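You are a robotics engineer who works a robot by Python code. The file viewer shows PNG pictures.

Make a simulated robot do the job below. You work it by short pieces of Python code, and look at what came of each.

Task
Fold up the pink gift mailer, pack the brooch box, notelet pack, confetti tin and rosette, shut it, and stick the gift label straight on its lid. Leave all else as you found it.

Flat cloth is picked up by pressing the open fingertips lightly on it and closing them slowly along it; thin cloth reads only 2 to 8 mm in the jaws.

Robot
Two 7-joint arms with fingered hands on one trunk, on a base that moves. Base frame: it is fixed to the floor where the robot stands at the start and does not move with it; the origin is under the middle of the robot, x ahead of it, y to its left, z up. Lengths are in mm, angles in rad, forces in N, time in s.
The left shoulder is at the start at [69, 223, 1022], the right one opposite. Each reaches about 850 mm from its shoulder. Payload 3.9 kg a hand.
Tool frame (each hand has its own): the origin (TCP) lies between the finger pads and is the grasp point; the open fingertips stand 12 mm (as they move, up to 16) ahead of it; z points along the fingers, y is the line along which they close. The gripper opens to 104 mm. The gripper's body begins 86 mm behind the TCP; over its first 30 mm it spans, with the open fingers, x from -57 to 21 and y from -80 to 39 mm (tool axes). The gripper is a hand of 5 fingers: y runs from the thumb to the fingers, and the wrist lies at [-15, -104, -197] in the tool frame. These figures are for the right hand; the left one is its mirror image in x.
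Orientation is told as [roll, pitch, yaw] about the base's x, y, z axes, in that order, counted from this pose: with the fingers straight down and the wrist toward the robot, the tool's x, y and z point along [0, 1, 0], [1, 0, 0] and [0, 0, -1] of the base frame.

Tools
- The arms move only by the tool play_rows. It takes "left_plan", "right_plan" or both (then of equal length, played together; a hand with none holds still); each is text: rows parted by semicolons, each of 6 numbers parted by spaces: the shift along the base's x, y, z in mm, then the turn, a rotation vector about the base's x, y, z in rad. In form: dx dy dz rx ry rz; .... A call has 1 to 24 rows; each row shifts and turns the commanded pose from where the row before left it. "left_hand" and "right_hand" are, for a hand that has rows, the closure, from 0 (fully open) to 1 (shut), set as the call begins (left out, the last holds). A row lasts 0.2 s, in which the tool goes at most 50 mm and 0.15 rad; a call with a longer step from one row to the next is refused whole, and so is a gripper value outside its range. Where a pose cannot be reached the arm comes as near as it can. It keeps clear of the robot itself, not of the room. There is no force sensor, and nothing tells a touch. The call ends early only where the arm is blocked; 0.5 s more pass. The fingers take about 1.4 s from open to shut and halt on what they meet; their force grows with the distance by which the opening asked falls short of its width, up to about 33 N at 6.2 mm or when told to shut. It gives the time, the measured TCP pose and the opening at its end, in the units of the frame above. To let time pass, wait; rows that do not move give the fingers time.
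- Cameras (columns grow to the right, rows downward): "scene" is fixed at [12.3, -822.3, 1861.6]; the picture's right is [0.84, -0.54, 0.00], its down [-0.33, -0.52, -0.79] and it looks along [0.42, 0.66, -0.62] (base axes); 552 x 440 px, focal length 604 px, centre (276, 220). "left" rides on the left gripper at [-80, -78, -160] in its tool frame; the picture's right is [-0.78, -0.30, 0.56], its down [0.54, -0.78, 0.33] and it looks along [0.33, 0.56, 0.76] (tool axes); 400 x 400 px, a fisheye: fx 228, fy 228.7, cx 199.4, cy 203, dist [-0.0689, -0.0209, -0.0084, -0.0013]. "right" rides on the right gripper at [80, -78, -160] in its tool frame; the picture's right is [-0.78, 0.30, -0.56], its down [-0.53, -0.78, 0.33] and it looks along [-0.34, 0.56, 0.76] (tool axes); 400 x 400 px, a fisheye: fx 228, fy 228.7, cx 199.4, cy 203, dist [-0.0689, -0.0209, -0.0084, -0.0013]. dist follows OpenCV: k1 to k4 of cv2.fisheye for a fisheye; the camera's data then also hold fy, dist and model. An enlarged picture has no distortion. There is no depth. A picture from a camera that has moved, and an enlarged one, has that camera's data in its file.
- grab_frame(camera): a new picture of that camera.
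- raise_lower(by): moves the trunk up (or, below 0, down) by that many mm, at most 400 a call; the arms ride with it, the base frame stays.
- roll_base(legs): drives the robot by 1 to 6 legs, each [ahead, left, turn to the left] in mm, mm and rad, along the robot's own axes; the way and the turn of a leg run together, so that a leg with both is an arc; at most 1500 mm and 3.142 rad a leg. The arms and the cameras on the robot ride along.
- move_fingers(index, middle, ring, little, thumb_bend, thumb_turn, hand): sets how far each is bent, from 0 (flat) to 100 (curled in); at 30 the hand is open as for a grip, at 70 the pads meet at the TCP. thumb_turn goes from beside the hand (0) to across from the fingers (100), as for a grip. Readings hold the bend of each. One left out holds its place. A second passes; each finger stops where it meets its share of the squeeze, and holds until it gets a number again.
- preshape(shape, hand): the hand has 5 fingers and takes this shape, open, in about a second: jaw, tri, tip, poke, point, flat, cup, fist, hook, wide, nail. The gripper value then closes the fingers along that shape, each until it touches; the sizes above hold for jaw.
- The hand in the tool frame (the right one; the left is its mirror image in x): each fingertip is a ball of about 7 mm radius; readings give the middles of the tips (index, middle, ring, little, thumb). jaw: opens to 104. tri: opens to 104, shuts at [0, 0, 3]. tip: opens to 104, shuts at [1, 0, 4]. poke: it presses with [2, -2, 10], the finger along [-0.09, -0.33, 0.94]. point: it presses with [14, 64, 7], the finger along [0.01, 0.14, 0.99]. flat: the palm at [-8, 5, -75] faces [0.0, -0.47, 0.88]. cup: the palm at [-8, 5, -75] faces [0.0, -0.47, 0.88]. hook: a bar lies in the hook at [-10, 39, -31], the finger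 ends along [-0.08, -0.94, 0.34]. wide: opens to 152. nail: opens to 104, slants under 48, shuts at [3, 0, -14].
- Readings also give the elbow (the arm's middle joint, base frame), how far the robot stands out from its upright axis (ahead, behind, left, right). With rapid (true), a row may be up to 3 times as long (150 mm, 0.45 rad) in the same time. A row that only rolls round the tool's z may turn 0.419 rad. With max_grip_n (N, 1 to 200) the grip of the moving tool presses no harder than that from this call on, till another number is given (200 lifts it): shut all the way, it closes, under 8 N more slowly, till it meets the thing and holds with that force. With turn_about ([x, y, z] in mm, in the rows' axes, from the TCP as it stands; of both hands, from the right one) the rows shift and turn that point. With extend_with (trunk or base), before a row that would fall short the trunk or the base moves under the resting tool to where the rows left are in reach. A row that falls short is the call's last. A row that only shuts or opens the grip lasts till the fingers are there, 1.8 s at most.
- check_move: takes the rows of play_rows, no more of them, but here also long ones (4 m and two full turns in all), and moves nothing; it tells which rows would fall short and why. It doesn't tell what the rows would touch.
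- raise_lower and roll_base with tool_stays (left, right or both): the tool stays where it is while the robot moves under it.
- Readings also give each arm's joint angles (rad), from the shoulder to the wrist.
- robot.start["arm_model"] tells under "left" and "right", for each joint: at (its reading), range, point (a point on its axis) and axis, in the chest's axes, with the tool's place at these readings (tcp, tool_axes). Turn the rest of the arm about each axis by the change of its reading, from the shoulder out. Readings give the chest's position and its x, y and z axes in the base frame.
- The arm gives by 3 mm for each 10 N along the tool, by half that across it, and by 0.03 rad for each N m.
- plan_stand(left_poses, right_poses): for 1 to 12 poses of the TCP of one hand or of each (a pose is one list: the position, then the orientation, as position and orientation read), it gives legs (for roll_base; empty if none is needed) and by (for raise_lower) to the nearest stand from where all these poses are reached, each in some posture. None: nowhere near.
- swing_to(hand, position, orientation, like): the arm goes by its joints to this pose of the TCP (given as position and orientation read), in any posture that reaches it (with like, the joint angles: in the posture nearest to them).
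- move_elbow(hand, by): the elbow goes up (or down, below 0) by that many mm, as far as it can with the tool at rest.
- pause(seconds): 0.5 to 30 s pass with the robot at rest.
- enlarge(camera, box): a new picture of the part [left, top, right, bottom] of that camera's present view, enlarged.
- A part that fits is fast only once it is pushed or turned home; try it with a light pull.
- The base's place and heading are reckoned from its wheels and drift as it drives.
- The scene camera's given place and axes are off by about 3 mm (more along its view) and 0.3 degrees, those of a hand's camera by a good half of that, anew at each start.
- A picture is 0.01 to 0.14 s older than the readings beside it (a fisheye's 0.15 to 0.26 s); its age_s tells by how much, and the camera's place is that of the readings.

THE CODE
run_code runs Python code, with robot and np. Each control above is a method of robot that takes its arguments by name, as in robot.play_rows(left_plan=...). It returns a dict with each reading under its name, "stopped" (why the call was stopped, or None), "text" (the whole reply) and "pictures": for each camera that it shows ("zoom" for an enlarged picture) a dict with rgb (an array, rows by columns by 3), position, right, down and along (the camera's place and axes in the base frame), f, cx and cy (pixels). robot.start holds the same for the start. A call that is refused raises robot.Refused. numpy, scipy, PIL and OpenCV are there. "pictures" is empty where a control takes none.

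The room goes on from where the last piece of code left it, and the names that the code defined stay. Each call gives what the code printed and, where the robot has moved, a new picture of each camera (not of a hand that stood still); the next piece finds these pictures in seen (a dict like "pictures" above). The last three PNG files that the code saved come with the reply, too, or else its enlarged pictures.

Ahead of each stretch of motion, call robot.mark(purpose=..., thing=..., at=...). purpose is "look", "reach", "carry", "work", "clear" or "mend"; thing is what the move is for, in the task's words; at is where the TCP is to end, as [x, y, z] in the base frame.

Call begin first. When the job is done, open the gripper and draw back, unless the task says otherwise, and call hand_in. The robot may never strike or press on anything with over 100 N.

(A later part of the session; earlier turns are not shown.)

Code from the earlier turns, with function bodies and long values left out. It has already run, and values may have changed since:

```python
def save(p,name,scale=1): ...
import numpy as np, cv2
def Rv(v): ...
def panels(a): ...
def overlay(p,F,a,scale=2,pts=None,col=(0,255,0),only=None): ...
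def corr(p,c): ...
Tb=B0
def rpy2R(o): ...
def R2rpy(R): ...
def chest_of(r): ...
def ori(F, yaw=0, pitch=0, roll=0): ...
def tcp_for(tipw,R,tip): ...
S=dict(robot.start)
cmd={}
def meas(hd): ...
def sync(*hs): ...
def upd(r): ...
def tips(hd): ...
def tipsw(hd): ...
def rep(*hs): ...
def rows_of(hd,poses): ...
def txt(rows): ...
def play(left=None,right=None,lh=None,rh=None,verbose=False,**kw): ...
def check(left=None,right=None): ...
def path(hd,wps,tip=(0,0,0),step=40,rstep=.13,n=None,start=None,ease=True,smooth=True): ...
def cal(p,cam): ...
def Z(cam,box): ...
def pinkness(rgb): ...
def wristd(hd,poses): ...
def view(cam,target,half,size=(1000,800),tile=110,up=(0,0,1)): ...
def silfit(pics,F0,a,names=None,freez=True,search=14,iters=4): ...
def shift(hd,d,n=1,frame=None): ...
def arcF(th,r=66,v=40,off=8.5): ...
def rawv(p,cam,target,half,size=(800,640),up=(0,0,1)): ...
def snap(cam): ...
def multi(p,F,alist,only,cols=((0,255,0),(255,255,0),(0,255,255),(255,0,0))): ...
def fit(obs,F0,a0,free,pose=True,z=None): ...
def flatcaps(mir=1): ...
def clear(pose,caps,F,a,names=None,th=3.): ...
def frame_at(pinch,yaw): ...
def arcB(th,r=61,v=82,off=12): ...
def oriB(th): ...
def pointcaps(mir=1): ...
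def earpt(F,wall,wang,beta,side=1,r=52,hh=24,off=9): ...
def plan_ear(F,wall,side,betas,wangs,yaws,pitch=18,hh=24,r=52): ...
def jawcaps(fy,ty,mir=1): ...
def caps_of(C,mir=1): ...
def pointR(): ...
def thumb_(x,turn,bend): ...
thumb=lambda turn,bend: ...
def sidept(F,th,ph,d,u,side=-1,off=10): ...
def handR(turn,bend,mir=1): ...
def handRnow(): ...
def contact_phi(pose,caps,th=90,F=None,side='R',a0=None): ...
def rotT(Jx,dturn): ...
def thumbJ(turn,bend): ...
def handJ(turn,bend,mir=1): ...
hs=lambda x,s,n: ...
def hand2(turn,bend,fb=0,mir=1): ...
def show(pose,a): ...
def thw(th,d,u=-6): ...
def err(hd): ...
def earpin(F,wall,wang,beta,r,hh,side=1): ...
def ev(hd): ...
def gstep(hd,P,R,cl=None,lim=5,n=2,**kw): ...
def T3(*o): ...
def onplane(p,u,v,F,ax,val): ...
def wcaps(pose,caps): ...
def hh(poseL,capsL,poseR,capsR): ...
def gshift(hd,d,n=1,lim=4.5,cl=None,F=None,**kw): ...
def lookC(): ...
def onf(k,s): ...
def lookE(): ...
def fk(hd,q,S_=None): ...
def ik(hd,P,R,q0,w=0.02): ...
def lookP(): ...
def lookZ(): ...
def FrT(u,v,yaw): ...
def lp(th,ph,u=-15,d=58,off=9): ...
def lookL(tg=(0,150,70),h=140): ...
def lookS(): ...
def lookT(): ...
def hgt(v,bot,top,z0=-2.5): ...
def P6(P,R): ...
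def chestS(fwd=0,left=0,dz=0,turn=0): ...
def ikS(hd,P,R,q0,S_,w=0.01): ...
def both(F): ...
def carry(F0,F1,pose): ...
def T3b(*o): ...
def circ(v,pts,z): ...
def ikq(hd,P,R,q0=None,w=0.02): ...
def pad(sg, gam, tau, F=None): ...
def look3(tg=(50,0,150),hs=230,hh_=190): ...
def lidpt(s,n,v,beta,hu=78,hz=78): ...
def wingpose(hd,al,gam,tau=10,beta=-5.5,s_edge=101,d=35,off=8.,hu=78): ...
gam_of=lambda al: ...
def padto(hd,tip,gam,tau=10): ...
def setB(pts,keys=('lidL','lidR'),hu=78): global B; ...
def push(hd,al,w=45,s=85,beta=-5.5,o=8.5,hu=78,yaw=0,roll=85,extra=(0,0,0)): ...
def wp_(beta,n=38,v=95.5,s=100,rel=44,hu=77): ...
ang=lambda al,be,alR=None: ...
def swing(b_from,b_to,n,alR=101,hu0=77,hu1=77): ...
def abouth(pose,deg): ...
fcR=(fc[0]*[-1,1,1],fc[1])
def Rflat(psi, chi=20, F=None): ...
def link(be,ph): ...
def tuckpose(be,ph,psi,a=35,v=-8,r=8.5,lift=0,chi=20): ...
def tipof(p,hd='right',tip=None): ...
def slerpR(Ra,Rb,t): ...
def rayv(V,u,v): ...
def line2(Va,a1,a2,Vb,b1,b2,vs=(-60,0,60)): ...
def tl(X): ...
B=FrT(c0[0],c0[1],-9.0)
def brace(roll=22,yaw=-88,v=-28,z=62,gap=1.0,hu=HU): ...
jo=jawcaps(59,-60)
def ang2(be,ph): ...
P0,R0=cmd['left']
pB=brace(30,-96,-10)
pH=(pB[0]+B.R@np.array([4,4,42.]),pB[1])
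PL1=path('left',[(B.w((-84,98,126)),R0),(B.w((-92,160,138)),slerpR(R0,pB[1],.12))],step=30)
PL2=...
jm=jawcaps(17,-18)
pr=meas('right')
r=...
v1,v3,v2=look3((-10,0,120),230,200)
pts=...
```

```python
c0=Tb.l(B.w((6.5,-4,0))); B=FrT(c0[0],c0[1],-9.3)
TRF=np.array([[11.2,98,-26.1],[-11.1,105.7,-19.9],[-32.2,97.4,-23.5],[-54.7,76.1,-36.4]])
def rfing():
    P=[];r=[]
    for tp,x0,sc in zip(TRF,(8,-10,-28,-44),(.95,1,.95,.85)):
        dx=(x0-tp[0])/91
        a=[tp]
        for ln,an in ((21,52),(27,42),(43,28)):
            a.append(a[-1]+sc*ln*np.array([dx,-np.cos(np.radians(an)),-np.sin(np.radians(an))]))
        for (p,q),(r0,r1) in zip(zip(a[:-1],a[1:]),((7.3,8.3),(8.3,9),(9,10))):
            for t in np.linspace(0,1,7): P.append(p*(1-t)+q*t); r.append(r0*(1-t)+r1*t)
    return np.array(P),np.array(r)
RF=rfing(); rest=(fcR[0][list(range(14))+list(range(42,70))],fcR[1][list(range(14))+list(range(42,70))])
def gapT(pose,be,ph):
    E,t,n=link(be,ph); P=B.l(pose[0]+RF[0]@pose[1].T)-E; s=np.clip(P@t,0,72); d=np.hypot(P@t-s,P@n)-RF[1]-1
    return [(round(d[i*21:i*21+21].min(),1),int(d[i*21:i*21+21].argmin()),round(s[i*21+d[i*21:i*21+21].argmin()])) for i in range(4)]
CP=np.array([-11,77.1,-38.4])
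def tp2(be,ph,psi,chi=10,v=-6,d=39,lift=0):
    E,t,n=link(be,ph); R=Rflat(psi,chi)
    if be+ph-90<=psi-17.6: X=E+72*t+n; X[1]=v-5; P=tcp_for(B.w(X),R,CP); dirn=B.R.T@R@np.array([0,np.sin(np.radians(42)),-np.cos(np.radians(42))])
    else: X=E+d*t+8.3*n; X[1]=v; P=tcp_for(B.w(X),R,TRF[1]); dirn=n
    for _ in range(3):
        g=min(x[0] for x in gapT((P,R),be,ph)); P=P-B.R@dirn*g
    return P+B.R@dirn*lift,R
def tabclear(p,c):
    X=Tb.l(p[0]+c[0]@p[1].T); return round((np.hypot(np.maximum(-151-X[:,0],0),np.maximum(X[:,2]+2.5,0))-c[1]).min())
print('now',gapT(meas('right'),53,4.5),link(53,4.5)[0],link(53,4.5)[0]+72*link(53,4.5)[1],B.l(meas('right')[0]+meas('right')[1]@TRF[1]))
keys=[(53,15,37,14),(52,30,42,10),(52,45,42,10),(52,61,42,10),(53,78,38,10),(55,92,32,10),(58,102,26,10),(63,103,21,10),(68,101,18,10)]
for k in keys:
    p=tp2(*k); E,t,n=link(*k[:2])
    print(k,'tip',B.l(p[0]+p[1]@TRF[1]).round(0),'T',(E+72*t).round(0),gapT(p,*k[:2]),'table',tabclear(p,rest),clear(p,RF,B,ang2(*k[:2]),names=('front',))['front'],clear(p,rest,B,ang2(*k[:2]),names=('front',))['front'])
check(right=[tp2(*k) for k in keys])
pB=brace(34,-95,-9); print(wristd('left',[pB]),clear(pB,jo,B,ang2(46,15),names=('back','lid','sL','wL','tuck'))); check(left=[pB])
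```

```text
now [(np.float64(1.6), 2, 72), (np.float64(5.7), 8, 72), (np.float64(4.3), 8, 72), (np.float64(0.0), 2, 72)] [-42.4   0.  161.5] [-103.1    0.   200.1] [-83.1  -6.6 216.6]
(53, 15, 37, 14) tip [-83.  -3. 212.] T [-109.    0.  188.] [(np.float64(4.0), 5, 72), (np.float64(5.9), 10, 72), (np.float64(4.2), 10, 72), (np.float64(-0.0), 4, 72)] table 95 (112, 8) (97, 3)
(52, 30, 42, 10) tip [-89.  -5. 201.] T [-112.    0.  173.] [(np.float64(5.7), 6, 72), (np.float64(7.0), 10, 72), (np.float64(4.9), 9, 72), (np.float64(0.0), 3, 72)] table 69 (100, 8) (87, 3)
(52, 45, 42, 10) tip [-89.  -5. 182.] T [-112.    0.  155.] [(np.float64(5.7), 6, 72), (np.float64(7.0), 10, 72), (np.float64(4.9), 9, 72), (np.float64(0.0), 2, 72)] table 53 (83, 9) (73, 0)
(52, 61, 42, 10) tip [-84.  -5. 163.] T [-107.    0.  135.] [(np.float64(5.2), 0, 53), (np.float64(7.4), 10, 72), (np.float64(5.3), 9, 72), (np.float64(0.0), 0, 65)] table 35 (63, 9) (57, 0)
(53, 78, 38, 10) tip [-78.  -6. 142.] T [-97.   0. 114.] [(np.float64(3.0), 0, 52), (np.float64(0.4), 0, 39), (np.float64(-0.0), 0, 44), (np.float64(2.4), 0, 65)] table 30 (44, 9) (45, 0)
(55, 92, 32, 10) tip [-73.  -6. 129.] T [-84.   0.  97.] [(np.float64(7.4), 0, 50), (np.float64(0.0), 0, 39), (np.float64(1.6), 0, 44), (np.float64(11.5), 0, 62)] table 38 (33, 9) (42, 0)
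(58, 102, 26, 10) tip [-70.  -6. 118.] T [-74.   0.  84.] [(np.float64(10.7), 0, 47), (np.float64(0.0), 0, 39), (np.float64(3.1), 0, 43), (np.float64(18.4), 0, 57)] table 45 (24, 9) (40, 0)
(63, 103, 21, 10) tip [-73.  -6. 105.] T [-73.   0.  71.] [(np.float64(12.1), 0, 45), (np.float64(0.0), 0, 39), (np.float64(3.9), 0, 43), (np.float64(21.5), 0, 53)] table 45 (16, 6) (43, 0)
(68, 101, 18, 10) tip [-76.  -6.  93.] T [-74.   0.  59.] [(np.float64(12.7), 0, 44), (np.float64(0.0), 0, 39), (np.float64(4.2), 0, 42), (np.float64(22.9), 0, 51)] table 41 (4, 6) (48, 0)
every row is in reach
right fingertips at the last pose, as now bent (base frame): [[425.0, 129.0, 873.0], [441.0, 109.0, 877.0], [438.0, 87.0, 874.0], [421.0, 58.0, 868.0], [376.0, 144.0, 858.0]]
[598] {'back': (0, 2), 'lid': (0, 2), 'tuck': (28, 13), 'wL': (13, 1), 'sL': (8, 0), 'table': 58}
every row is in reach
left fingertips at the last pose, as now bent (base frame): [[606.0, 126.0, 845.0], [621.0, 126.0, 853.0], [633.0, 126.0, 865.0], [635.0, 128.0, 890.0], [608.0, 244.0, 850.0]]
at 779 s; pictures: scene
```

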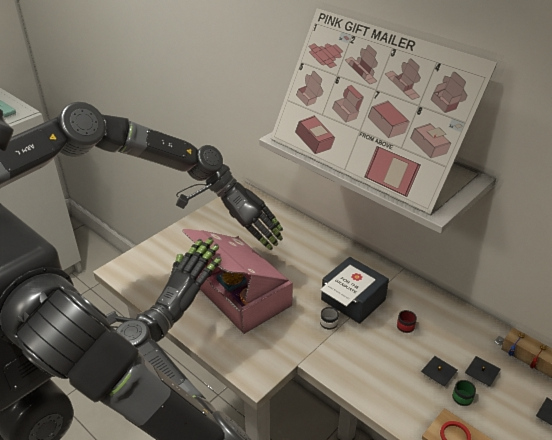

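```python
def Rflat2(psi,chi,rho):
    p=np.radians(psi); return Rv(-np.radians(rho)*(B.R@np.array([np.cos(p),0,np.sin(p)])))@Rflat(psi,chi)
def tp2(be,ph,psi,chi=10,rho=4,v=-8,a=38,lift=0):
    E,t,n=link(be,ph); R=Rflat2(psi,chi,rho); s_=max(psi-17,be+ph-90); s_=np.radians(s_)
    f=np.array([np.cos(s_),0,np.sin(s_)]); dirn=np.array([-np.sin(s_),0,np.cos(s_)])
    X=E+72*t+a*f+12*dirn; X[1]=v; P=tcp_for(B.w(X),R,TRF[1])
    for _ in range(4):
        g=min(x[0] for x in gapT((P,R),be,ph)); P=P-B.R@dirn*g
    return P+B.R@dirn*lift,R
for chi in (0,5,10,15):
    for rho in (2,4,6):
        p=tp2(52,30,42,chi,rho); print(chi,rho,B.l(p[0]+p[1]@TRF[1]).round(0),[(float(a),b) for a,b,c in gapT(p,52,30)],B.l(p[0]+TRF@p[1].T)[:,1].round(0))
```

```text
0 2 [-84.  -8. 204.] [(6.4, 9), (7.5, 11), (5.5, 10), (0.0, 2)] [ 14.  -8. -29. -52.]
0 4 [-84.  -8. 202.] [(4.2, 9), (6.1, 11), (4.8, 9), (-0.0, 1)] [ 14.  -8. -29. -51.]
0 6 [-83.  -8. 201.] [(2.2, 9), (4.8, 11), (4.1, 9), (0.0, 1)] [ 14.  -8. -29. -51.]
5 2 [-84.  -8. 202.] [(4.7, 9), (6.3, 11), (4.5, 10), (-0.0, 3)] [ 13.  -8. -30. -54.]
5 4 [-83.  -8. 201.] [(2.5, 9), (4.9, 11), (3.7, 10), (0.0, 3)] [ 13.  -8. -30. -54.]
5 6 [-83.  -8. 200.] [(0.3, 9), (3.3, 11), (2.9, 10), (-0.0, 2)] [ 13.  -8. -30. -54.]
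10 2 [-83.  -8. 201.] [(3.1, 8), (5.0, 11), (3.6, 10), (0.0, 4)] [ 12.  -8. -30. -57.]
10 4 [-83.  -8. 200.] [(1.0, 8), (3.6, 11), (2.9, 10), (0.0, 4)] [ 12.  -8. -30. -57.]
10 6 [-82.  -8. 199.] [(-0.0, 8), (3.2, 11), (3.2, 10), (1.2, 4)] [ 12.  -8. -30. -56.]
15 2 [-82.  -8. 199.] [(1.0, 8), (3.5, 11), (2.4, 11), (0.0, 5)] [ 11.  -8. -31. -59.]
15 4 [-82.  -8. 199.] [(-0.0, 8), (3.2, 11), (2.8, 11), (1.1, 5)] [ 11.  -8. -31. -59.]
15 6 [-82.  -8. 199.] [(0.0, 8), (3.9, 11), (4.3, 11), (3.2, 5)] [ 11.  -8. -31. -59.]
at 779 s; pictures: none, as the robot has not moved
```

```python
def tp3(be,ph,psi,**k): return tp2(be,ph,psi,chi=k.pop('chi',17),rho=k.pop('rho',3),v=k.pop('v',-6),**k)
robot.mark(purpose='reach',thing='back wall of the pink gift mailer',at=pB[0].round().tolist())
r=play(left=path('left',[(pB[0]+B.R@np.array([2,0,14.]),pB[1]),pB],n=4))
print('L',ev('left').round(1),B.l(tipsw('left')).round(1)[[0,1,4]].tolist())
if np.linalg.norm(ev('left'))<5:
    TP=[tp3(53,6,33,a=26,rho=1),tp3(53,12,37,a=33,rho=2),tp3(52.5,20,40,a=37),tp3(52,28,42),tp3(52,32,42)]
    print([B.l(p[0]+p[1]@TRF[1]).round(0).tolist() for p in TP])
    robot.mark(purpose='work',thing='tuck flap of the pink gift mailer',at=TP[-1][0].round().tolist())
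    r=play(right=TP)
rep('left','right')
v1,v3,v2=look3((-30,0,130),220,190)
```

```text
L [-2.6  2.4  0.4] [[89.2, -6.1, 62.7], [103.4, -7.9, 71.0], [102.7, 111.3, 67.3]]
[[-82.0, -6.0, 217.0], [-80.0, -6.0, 213.0], [-80.0, -6.0, 208.0], [-82.0, -6.0, 201.0], [-82.0, -6.0, 196.0]]
left TCP(T) [158.9  -0.9  71.9] err [-1.6  1.1  3.1] rot mrad [ 0.1  4.5 11.3] gap 100.3 q [1.49, 0.14, -2.21, 0.82, -0.15, 0.5, 0.94] elbow [-141.8  258.6  390. ]
    tips(T) [[143.7, -54.5, 65.5], [156.1, -60.5, 74.7], [167.9, -63.4, 86.9], [169.5, -61.7, 110.8], [173.8, 57.4, 71.0]] bend [31.0, 30.0, 30.0, 30.0, 18.0, 97.0]
right TCP(T) [-51.5 -42.5  94.5] err [-2.9 -0.9  2.4] rot mrad [ -0.2 -18.5   4.7] gap 0.0 q [0.43, 0.48, -1.47, 1.75, 1.69, 1.35, -1.5] elbow [-339.5 -351.7  159.3]
    tips(T) [[-43.5, -6.7, 190.4], [-33.3, -28.0, 200.1], [-39.0, -50.2, 198.7], [-58.0, -76.0, 188.8], [-76.5, 13.0, 152.6]] bend [0.0, 0.0, 0.0, 0.0, 32.0, 0.0]
at 782 s; pictures: scene, right, left, a.png, b.png, c.png
```

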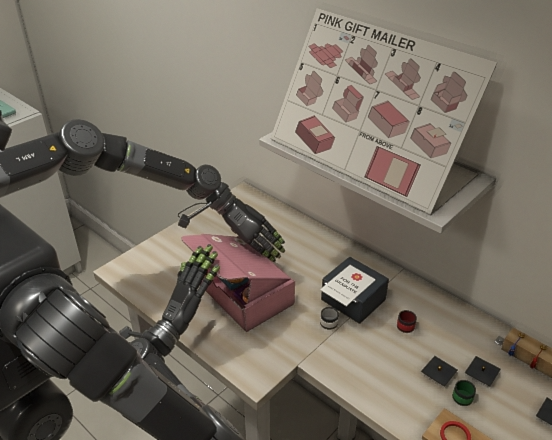

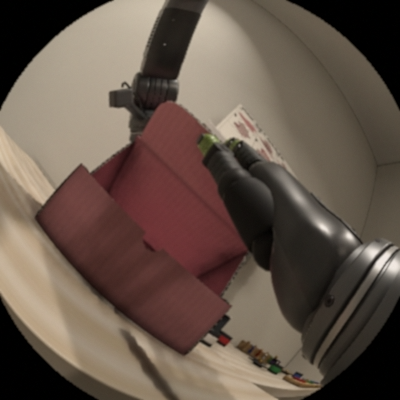

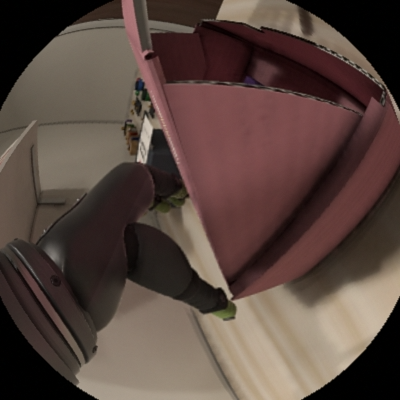

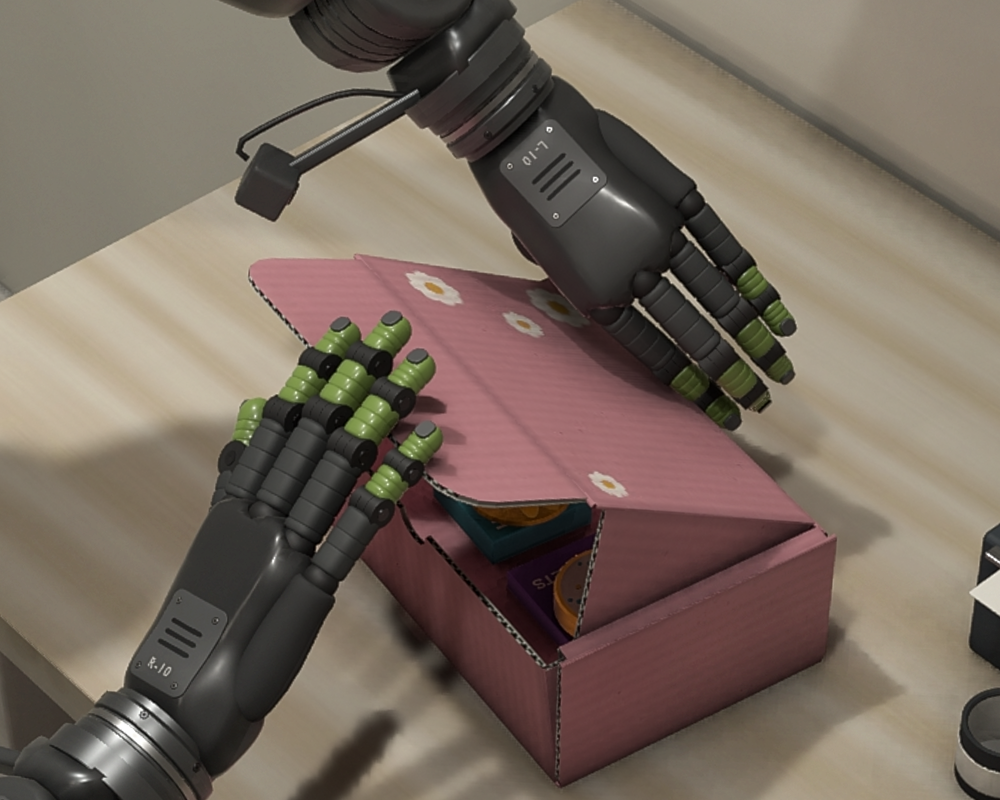

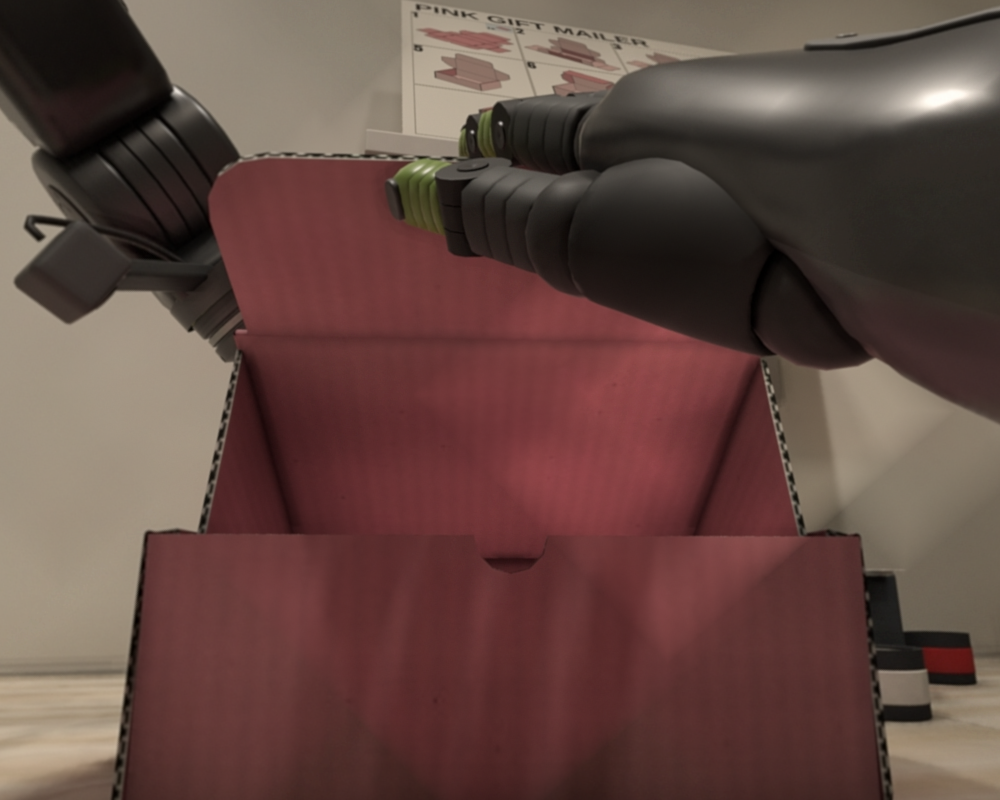

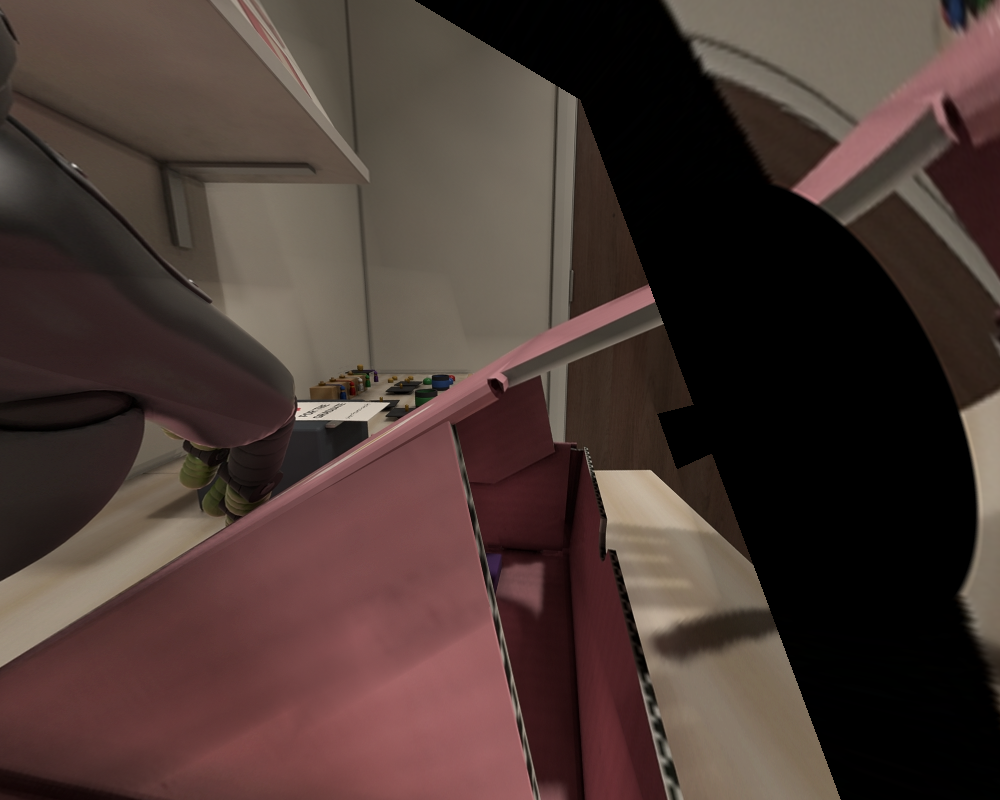

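```python
pts=dict(
lidL=T3((v1,357,255),(v3,236,331),(v2,497,385)),
lidR=T3((v1,594,506),(v2,541,377)),
fR=T3((v1,545,665),(v3,859,536),(v2,588,449)),
notchR=T3((v1,428,538),(v3,548,536)),
notchL=T3((v3,474,535),(v2,613,551)),
)
for k,v in pts.items(): print(k,v)
print('bR',onplane(v1,836,536,B,2,78),'hingeR',onplane(v1,812,524,B,2,77))
print(line2(v1,(256,285),(450,494),v3,(250,157),(400,157)))
print(B.l(tipsw('right')).round(1),B.l(tipsw('left')).round(1))
```

```text
lidL (array([-43.6,  97.2, 151.5]), array([1.1, 0.6, 0.9]))
lidR (array([-38.7, -80.4, 130.3]), array([5.2, 5.2]))
fR (array([ -74.7, -105.8,   77.2]), array([2.4, 2.1, 0.7]))
notchR (array([-74.7, -11.5,  76.7]), array([1.1, 1.1]))
notchL (array([-73.3,   9.8,  76.3]), array([0.1, 0.1]))
bR [  78.3 -107.3   78. ] hingeR [ 74.5 -94.6  77. ]
[array([-109.7,  -60. ,  183.6]), array([-109.4,    0. ,  181.9]), array([-109.1,   60. ,  180.3])]
[[-100.7   11.9  189.4]
 [ -87.1   -7.6  199.1]
 [ -89.1  -30.4  197.7]
 [-103.8  -58.9  187.8]
 [-136.5   25.9  151.6]] [[ 91.8  -5.1  64.5]
 [105.   -9.   73.7]
 [117.1 -10.   85.9]
 [118.5  -8.  109.8]
 [103.4 110.2  70. ]]
at 782 s; pictures: none, as the robot has not moved
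```

```python
c0=Tb.l(B.w((6.5,0,0))); B=FrT(c0[0],c0[1],-9.3)
def shiftR(ds):
    P,R=cmd['right']; out=[]
    for d in ds: P=P+B.R@np.array([d[0],0,d[1]]); out.append((P,R))
    return out
r=play(right=shiftR([(3,-3),(3,-4),(2,-5)]))
rep('left','right')
if np.linalg.norm(ev('right'))<8 and np.linalg.norm(ev('left'))<8:
    v1,v3,v2=look3((-30,0,130),220,150)
```

```text
left TCP(T) [159.9   2.2  71.8] err [-0.7  4.1  3. ] rot mrad [-1.8 -3.2 16.3] gap 100.3 q [1.49, 0.14, -2.21, 0.82, -0.15, 0.5, 0.94] elbow [-139.5  257.3  388.5]
    tips(T) [[144.7, -53.1, 66.9], [157.4, -57.4, 74.7], [169.0, -60.3, 87.0], [170.5, -58.5, 110.9], [174.4, 60.5, 70.9]] bend [30.0, 30.0, 30.0, 30.0, 18.0, 97.0]
right TCP(T) [-43.1 -41.9  81.7] err [-2.3  1.   1.6] rot mrad [  1.7 -16.1  10. ] gap 0.0 q [0.43, 0.47, -1.47, 1.7, 1.68, 1.33, -1.46] elbow [-340.3 -347.5  157. ]
    tips(T) [[-31.2, -7.7, 172.0], [-24.6, -27.5, 187.3], [-30.2, -49.7, 185.9], [-49.1, -75.6, 175.9], [-68.2, 13.3, 140.0]] bend [2.0, 0.0, 0.0, 0.0, 32.0, 0.0]
at 783 s; pictures: scene, right, a.png, b.png, c.png
```

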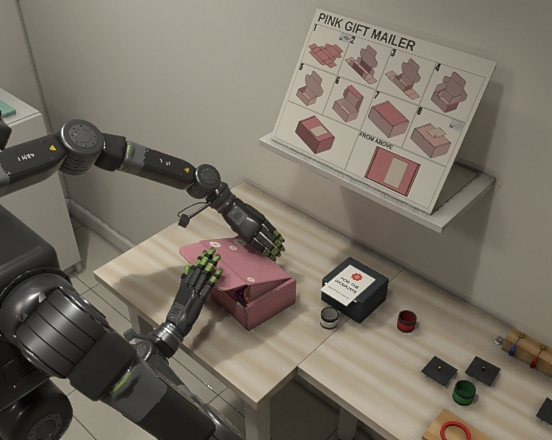

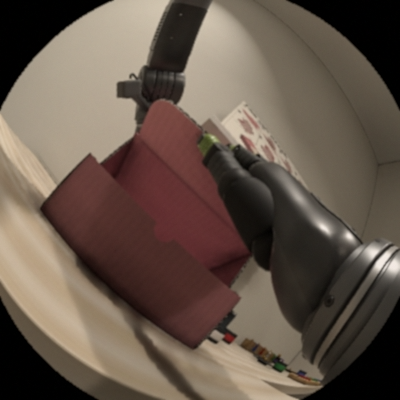

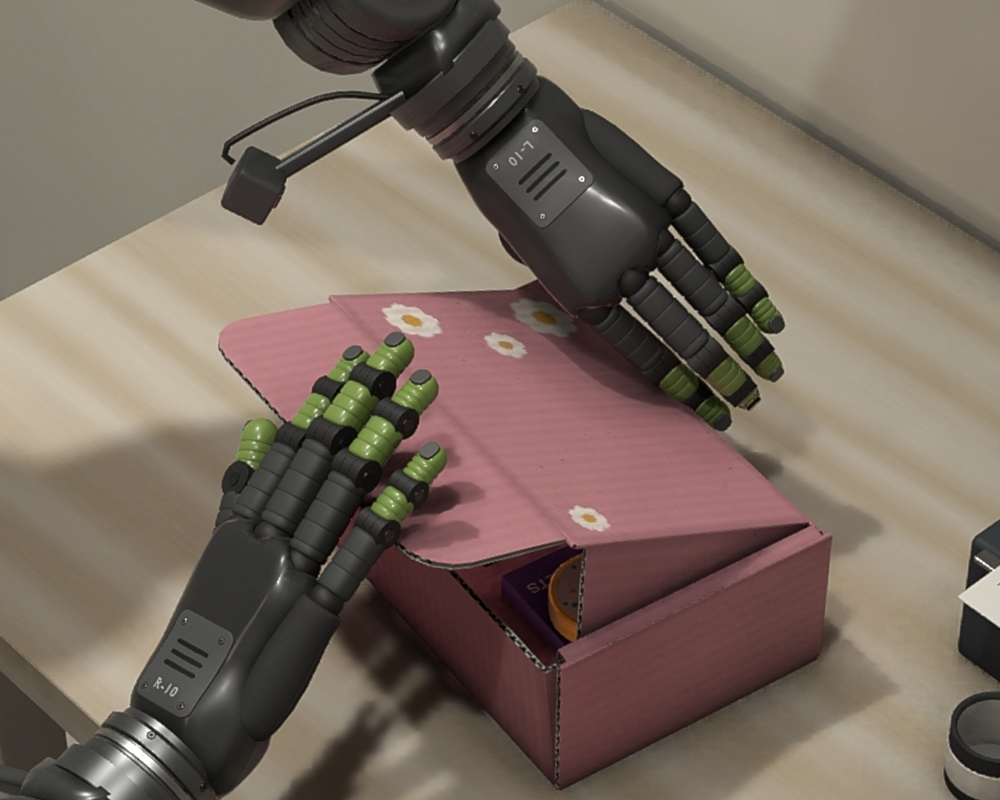

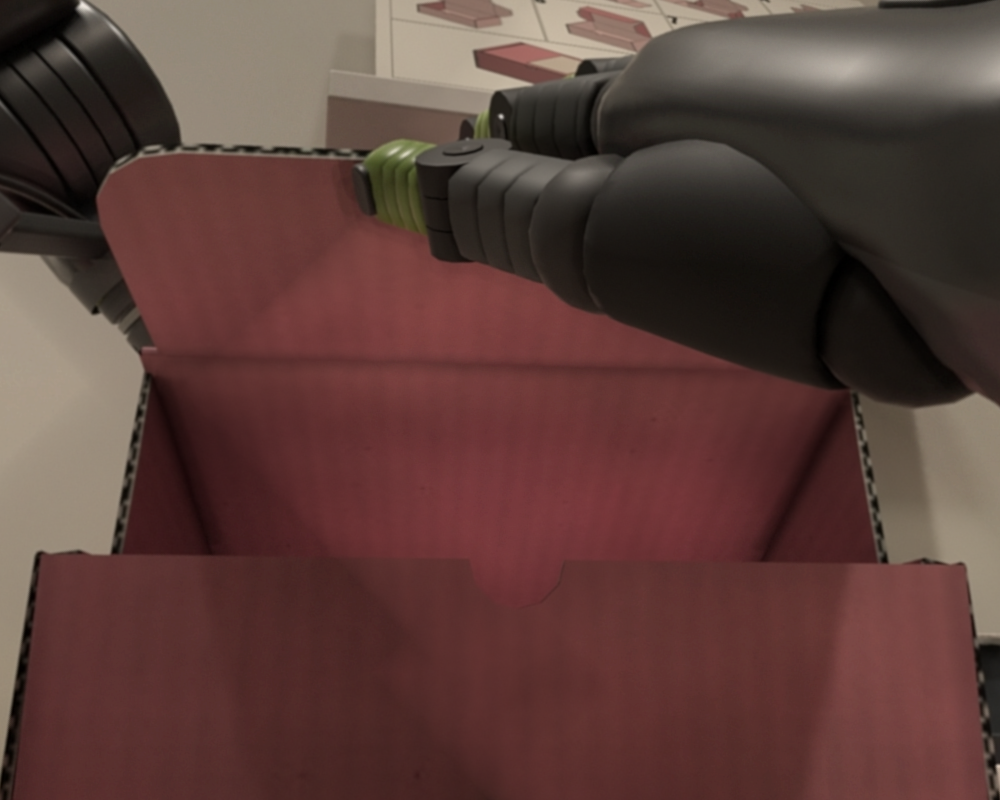

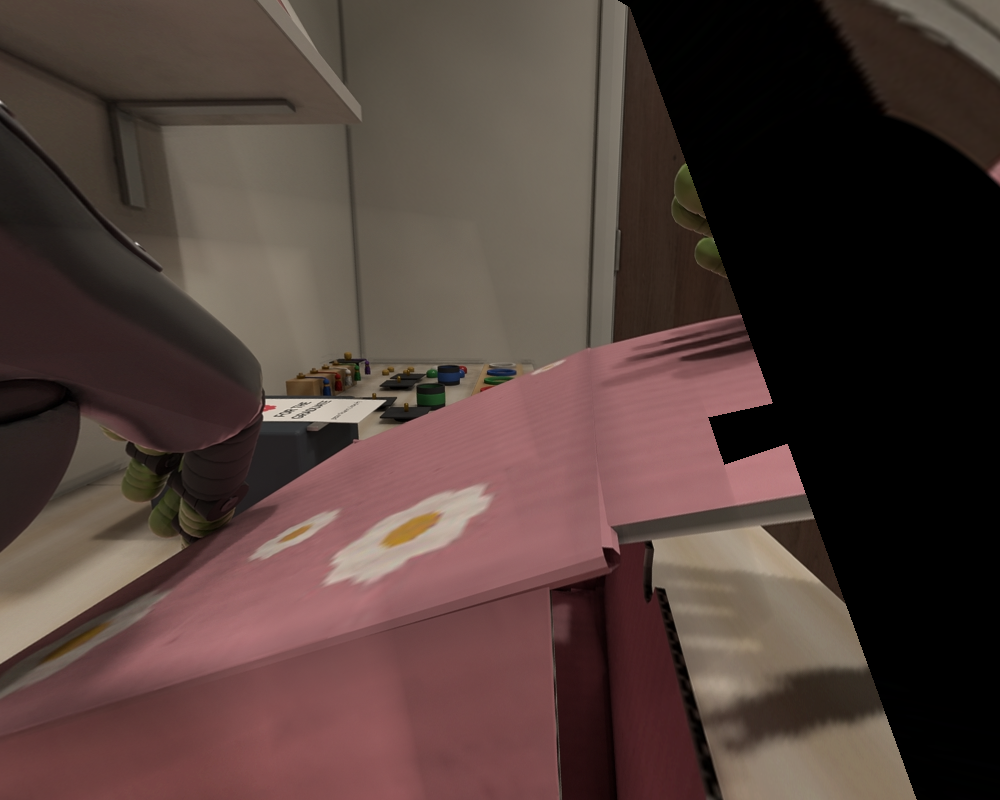

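```python
pts=dict(
lidL=T3((v1,331,296),(v3,143,348),(v2,610,555)),
lidR=T3((v1,573,546),(v2,587,349)),
fR=T3((v1,545,668),(v3,965,566)),
notchL=T3((v3,469,561),(v2,660,589)),
)
for k,v in pts.items(): print(k,v)
print('bR',onplane(v1,831,536,B,2,78),'hingeR',onplane(v1,808,524,B,2,77),'bL',onplane(v1,536,281,B,2,78))
print(line2(v1,(228,358),(408,551),v3,(160,149),(350,153)))
print(B.l(tipsw('right')).round(1),B.l(tipsw('left')).round(1))
print(B.l(meas('right')[0]+RF[0]@meas('right')[1].T)[[21,27,34,41,42,48,55,62]].round(0))
```

```text
lidL (array([-58.7,  96.5, 134.7]), array([0.4, 0.7, 0.8]))
lidR (array([-55.7, -97.9, 135.6]), array([1.2, 1.2]))
fR (array([ -75.9, -107.1,   77. ]), array([2.4, 2.4]))
notchL (array([-78.2,   8.8,  76.7]), array([1.4, 1.4]))
bR [  75.9 -106.6   78. ] hingeR [ 72.6 -94.1  77. ] bL [ 62.9 112.1  78. ]
[array([-125.8,  -60. ,  152.8]), array([-126.7,    0. ,  151.9]), array([-127.5,   60. ,  151. ])]
[[ -94.9   12.8  171. ]
 [ -85.2   -5.7  186.3]
 [ -87.1  -28.5  184.9]
 [-101.6  -57.1  174.9]
 [-134.8   27.6  139. ]] [[ 86.1  -3.5  65.9]
 [ 99.2  -5.8  73.7]
 [111.2  -6.7  86. ]
 [112.4  -4.7 109.9]
 [ 97.  113.4  69.9]]
[[ -85.   -6.  186.]
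 [-105.  -11.  180.]
 [-128.  -18.  168.]
 [-158.  -30.  140.]
 [ -87.  -28.  185.]
 [-106.  -33.  179.]
 [-128.  -39.  167.]
 [-157.  -49.  141.]]
at 783 s; pictures: none, as the robot has not moved
```

```python
print(clear(meas('left'),jo,B,ang2(42,60),names=('lid','tuck','wL')),clear(meas('left'),jo,B,ang2(48,60),names=('lid','tuck','wL')))
r=play(right=shiftR([(4,0),(4,1),(4,1),(3,1)]))
rep('left','right')
v1,v3,v2=look3((-30,0,130),220,150)
```

```text
{'lid': (-4, 2), 'tuck': (22, 12), 'wL': (4, 10), 'table': 61} {'lid': (-4, 2), 'tuck': (24, 13), 'wL': (11, 1), 'table': 61}
left TCP(T) [162.6   2.2  73.1] err [2.  4.1 4.3] rot mrad [-5.  -3.5 23.3] gap 100.3 q [1.49, 0.14, -2.21, 0.82, -0.14, 0.49, 0.94] elbow [-139.7  259.2  390.8]
    tips(T) [[146.4, -53.6, 67.8], [160.5, -57.5, 76.2], [172.1, -60.2, 88.5], [173.6, -58.3, 112.4], [176.7, 60.6, 72.0]] bend [30.0, 30.0, 30.0, 30.0, 18.0, 97.0]
right TCP(T) [-31.9 -44.5  86.2] err [-5.9  0.8  3.1] rot mrad [ -2.4 -21.2  11.4] gap 0.0 q [0.45, 0.47, -1.45, 1.68, 1.69, 1.31, -1.45] elbow [-338.3 -345.6  161.4]
    tips(T) [[-23.2, -9.2, 180.9], [-14.0, -29.7, 191.8], [-19.5, -51.9, 190.5], [-39.7, -77.3, 182.4], [-57.7, 11.7, 143.6]] bend [0.0, 0.0, 0.0, 0.0, 70.0, 0.0]
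at 785 s; pictures: scene, right, a.png, b.png, c.png
```

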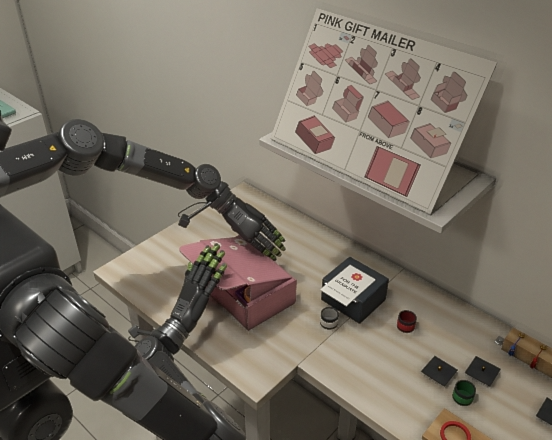

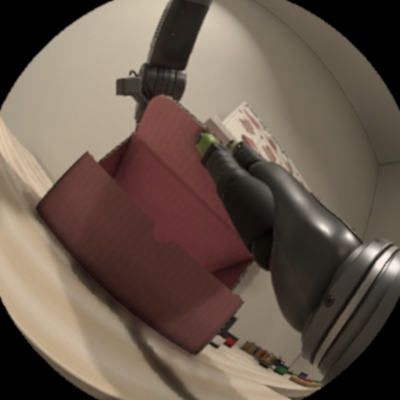

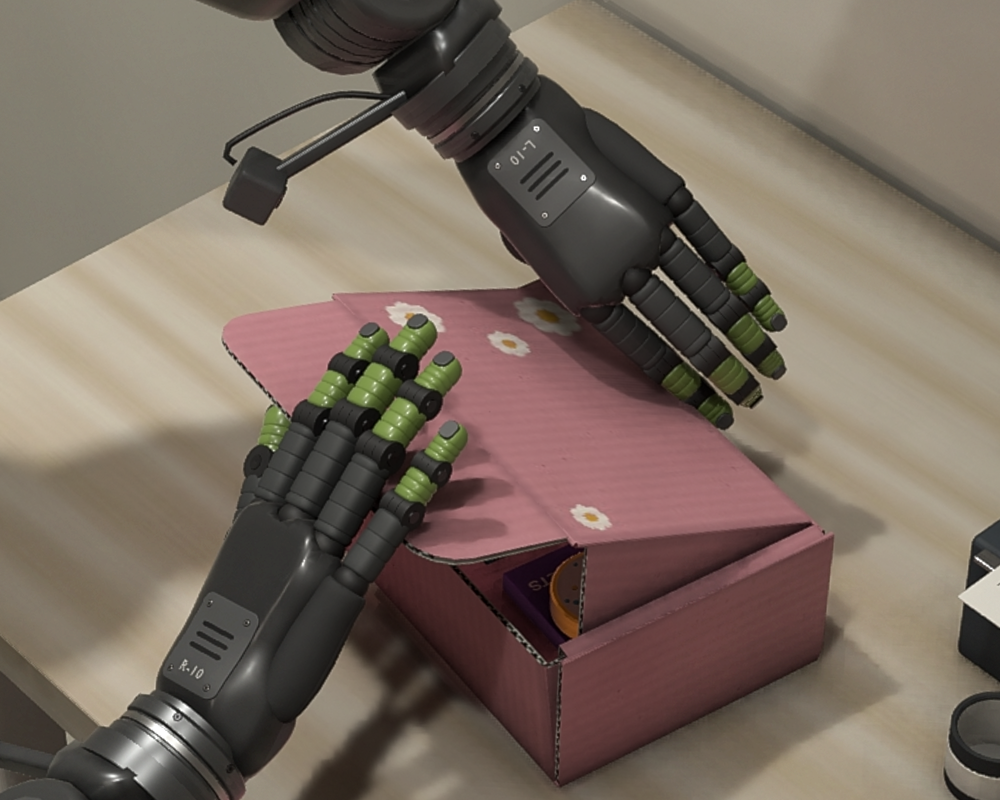

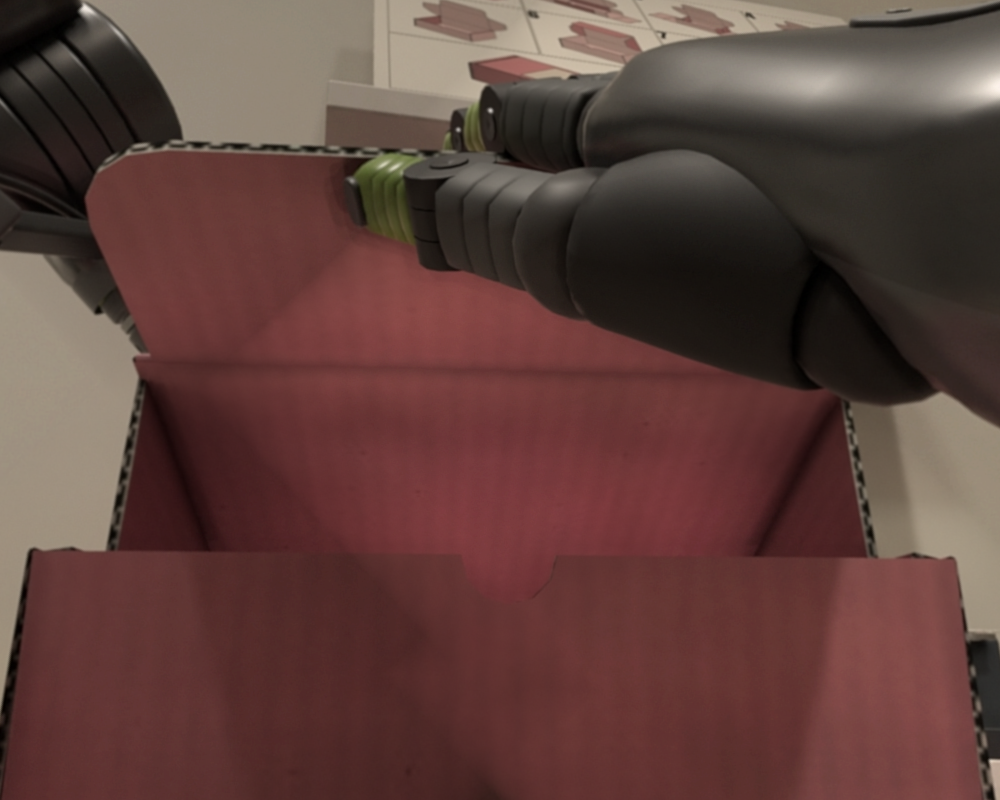

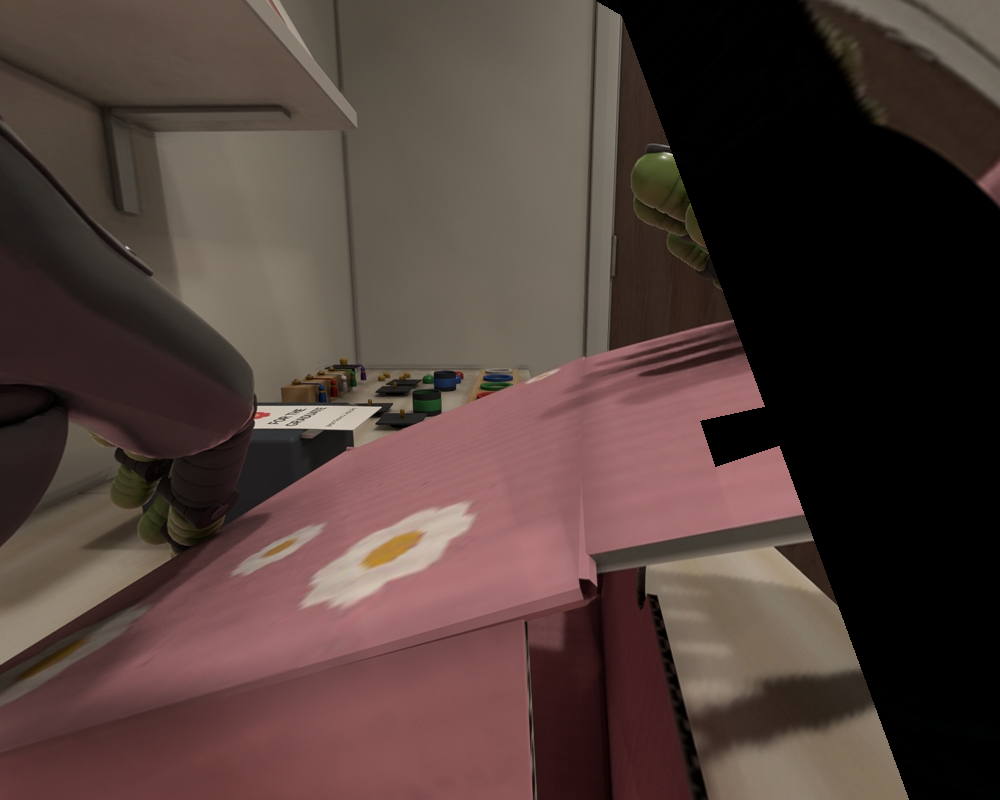

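```python
pts=dict(
lidL=T3((v1,334,295),(v3,134,357),(v2,588,586)),
lidR=T3((v1,576,546),(v2,583,357)),
)
for k,v in pts.items(): print(k,v)
print('bR',onplane(v1,833,534,B,2,78),'hingeR',onplane(v1,812,522,B,2,77),'bL',onplane(v1,536,281,B,2,78))
print(line2(v1,(232,355),(412,549),v3,(150,146),(340,151)))
print('left edge of lid',[onplane(v2,*p,B,1,97).round(1) for p in ((2,738),(300,664),(580,590))],'tuck',[onplane(v2,*p,B,1,92).round(1) for p in ((597,556),(800,517))])
print(B.l(tipsw('right')).round(1),B.l(tipsw('left')).round(1))
va=view('scene',B.w((-60,-95,135)),90); save(va['rgb'],'a.png')
p=Z('left',[100,0,220,120]); save(p['rgb'],'b.png')
vb=view('right',B.w((-124,30,152)),50); save(vb['rgb'],'c.png')
```

```text
lidL (array([-56. ,  99. , 132.2]), array([0.2, 0.3, 0.3]))
lidR (array([-53.9, -96.6, 132.9]), array([0.6, 0.6]))
bR [  77.4 -106.1   78. ] hingeR [ 74.8 -94.1  77. ] bL [ 62.9 112.1  78. ]
[array([-123.7,  -60. ,  152.7]), array([-124.4,    0. ,  151.8]), array([-125.1,   60. ,  151. ])]
left edge of lid [array([22.3, 97. , 99.6]), array([-24.2,  97. , 118. ]), array([-55.3,  97. , 130.8])] tuck [array([-57. ,  92. , 131.9]), array([-76.1,  92. , 137.9])]
[[ -86.8   12.7  179.9]
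 [ -74.3   -6.1  190.8]
 [ -76.2  -28.9  189.5]
 [ -92.   -57.2  181.4]
 [-124.1   27.7  142.6]] [[ 87.8  -3.8  66.8]
 [102.3  -5.3  75.2]
 [114.3  -6.1  87.5]
 [115.4  -4.  111.4]
 [ 99.3 113.8  71. ]]
at 785 s; pictures: a.png, b.png, c.png
```

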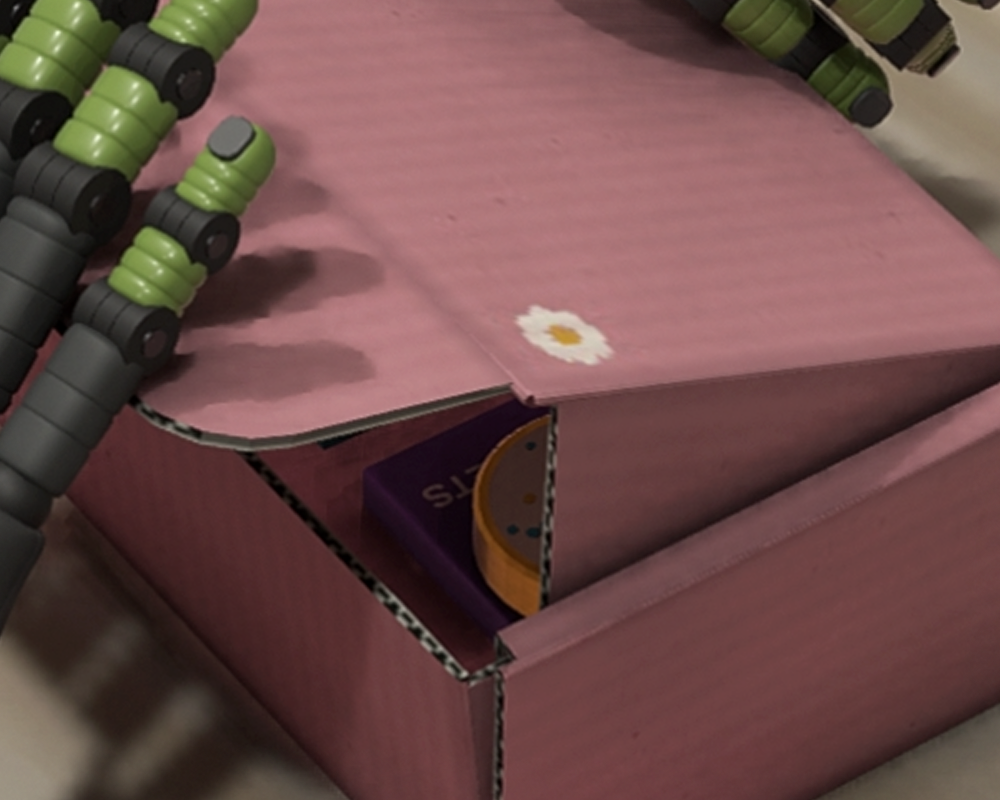

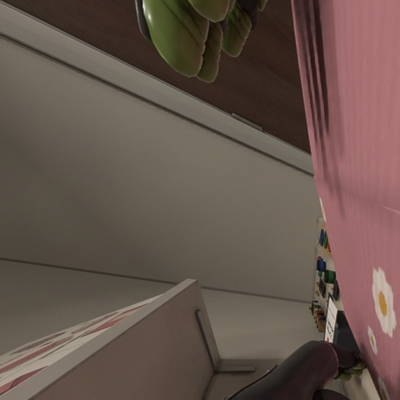

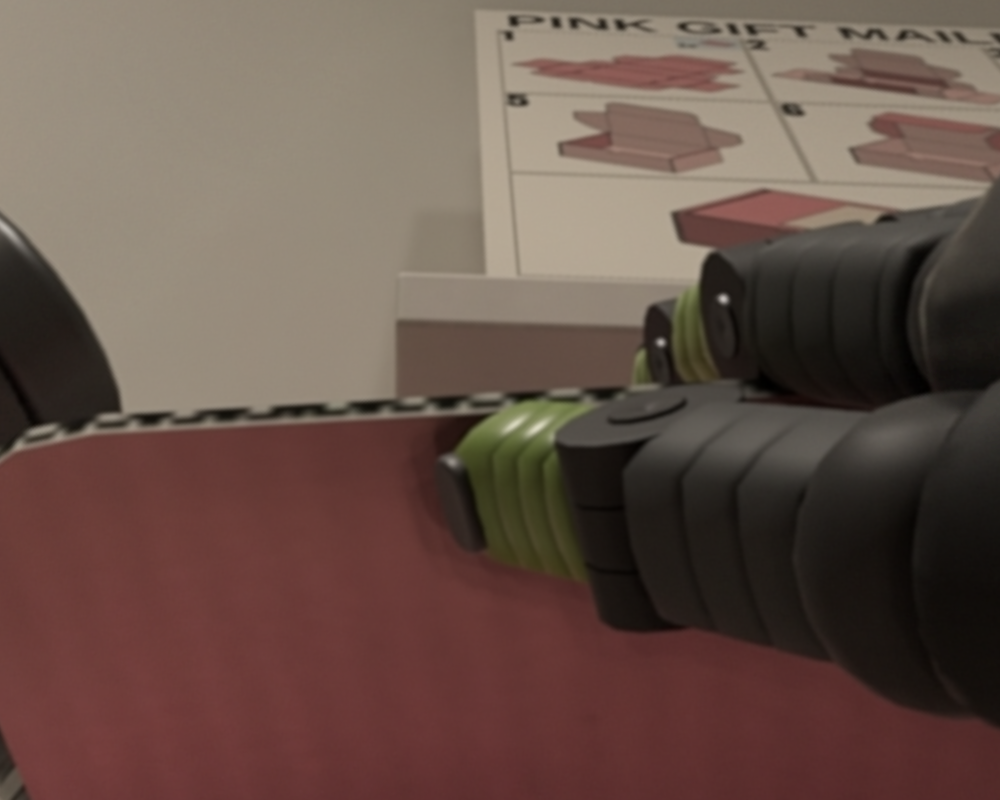

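```python
P,R=meas('right'); print((R.T@(tipsw('right')-P).T).T.round(1))
robot.mark(purpose='mend',thing='tuck flap of the pink gift mailer',at=P.round().tolist())
r=upd(robot.move_fingers(hand='right',thumb_turn=25))
P,R=meas('right'); print((R.T@(tipsw('right')-P).T).T.round(1))
rep('left','right'); print(B.l(tipsw('right')).round(1))
v1,v3,v2=look3((-30,0,130),220,150)
```

```text
[[ 11.7  97.4 -25.9]
 [-11.1 105.7 -19.9]
 [-32.2  97.4 -23.5]
 [-54.3  77.3 -38.4]
 [ 41.9  56.5 -46.6]]
[[ 11.   97.7 -27.6]
 [-11.1 105.7 -19.9]
 [-32.2  97.4 -23.5]
 [-54.3  77.3 -38.4]
 [ 41.2  54.5 -45.4]]
left TCP(T) [163.5   1.2  72.1] err [3.  3.1 3.3] rot mrad [-5.  -3.5 23.3] gap 101.3 q [1.49, 0.14, -2.21, 0.82, -0.14, 0.49, 0.94] elbow [-139.7  259.2  390.8]
    tips(T) [[146.6, -56.0, 67.8], [161.4, -58.4, 75.2], [173.1, -61.2, 87.5], [174.6, -59.3, 111.4], [177.7, 59.6, 71.0]] bend [29.0, 30.0, 30.0, 30.0, 18.0, 97.0]
right TCP(T) [-28.9 -44.9  86.3] err [-2.9  0.4  3.2] rot mrad [ -1.4 -18.1  12.9] gap 39.9 q [0.45, 0.47, -1.45, 1.68, 1.7, 1.31, -1.44] elbow [-333.2 -348.2  160.2]
    tips(T) [[-21.5, -10.2, 182.0], [-10.7, -30.2, 191.9], [-16.2, -52.4, 190.5], [-36.3, -77.8, 182.5], [-54.1, 10.0, 141.8]] bend [0.0, 0.0, 0.0, 0.0, 70.0, 1.0]
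[[ -84.9   12.   181. ]
 [ -71.    -6.   190.9]
 [ -72.8  -28.9  189.5]
 [ -88.6  -57.2  181.5]
 [-120.3   26.6  140.8]]
at 786 s; pictures: scene, right, a.png, b.png, c.png
```

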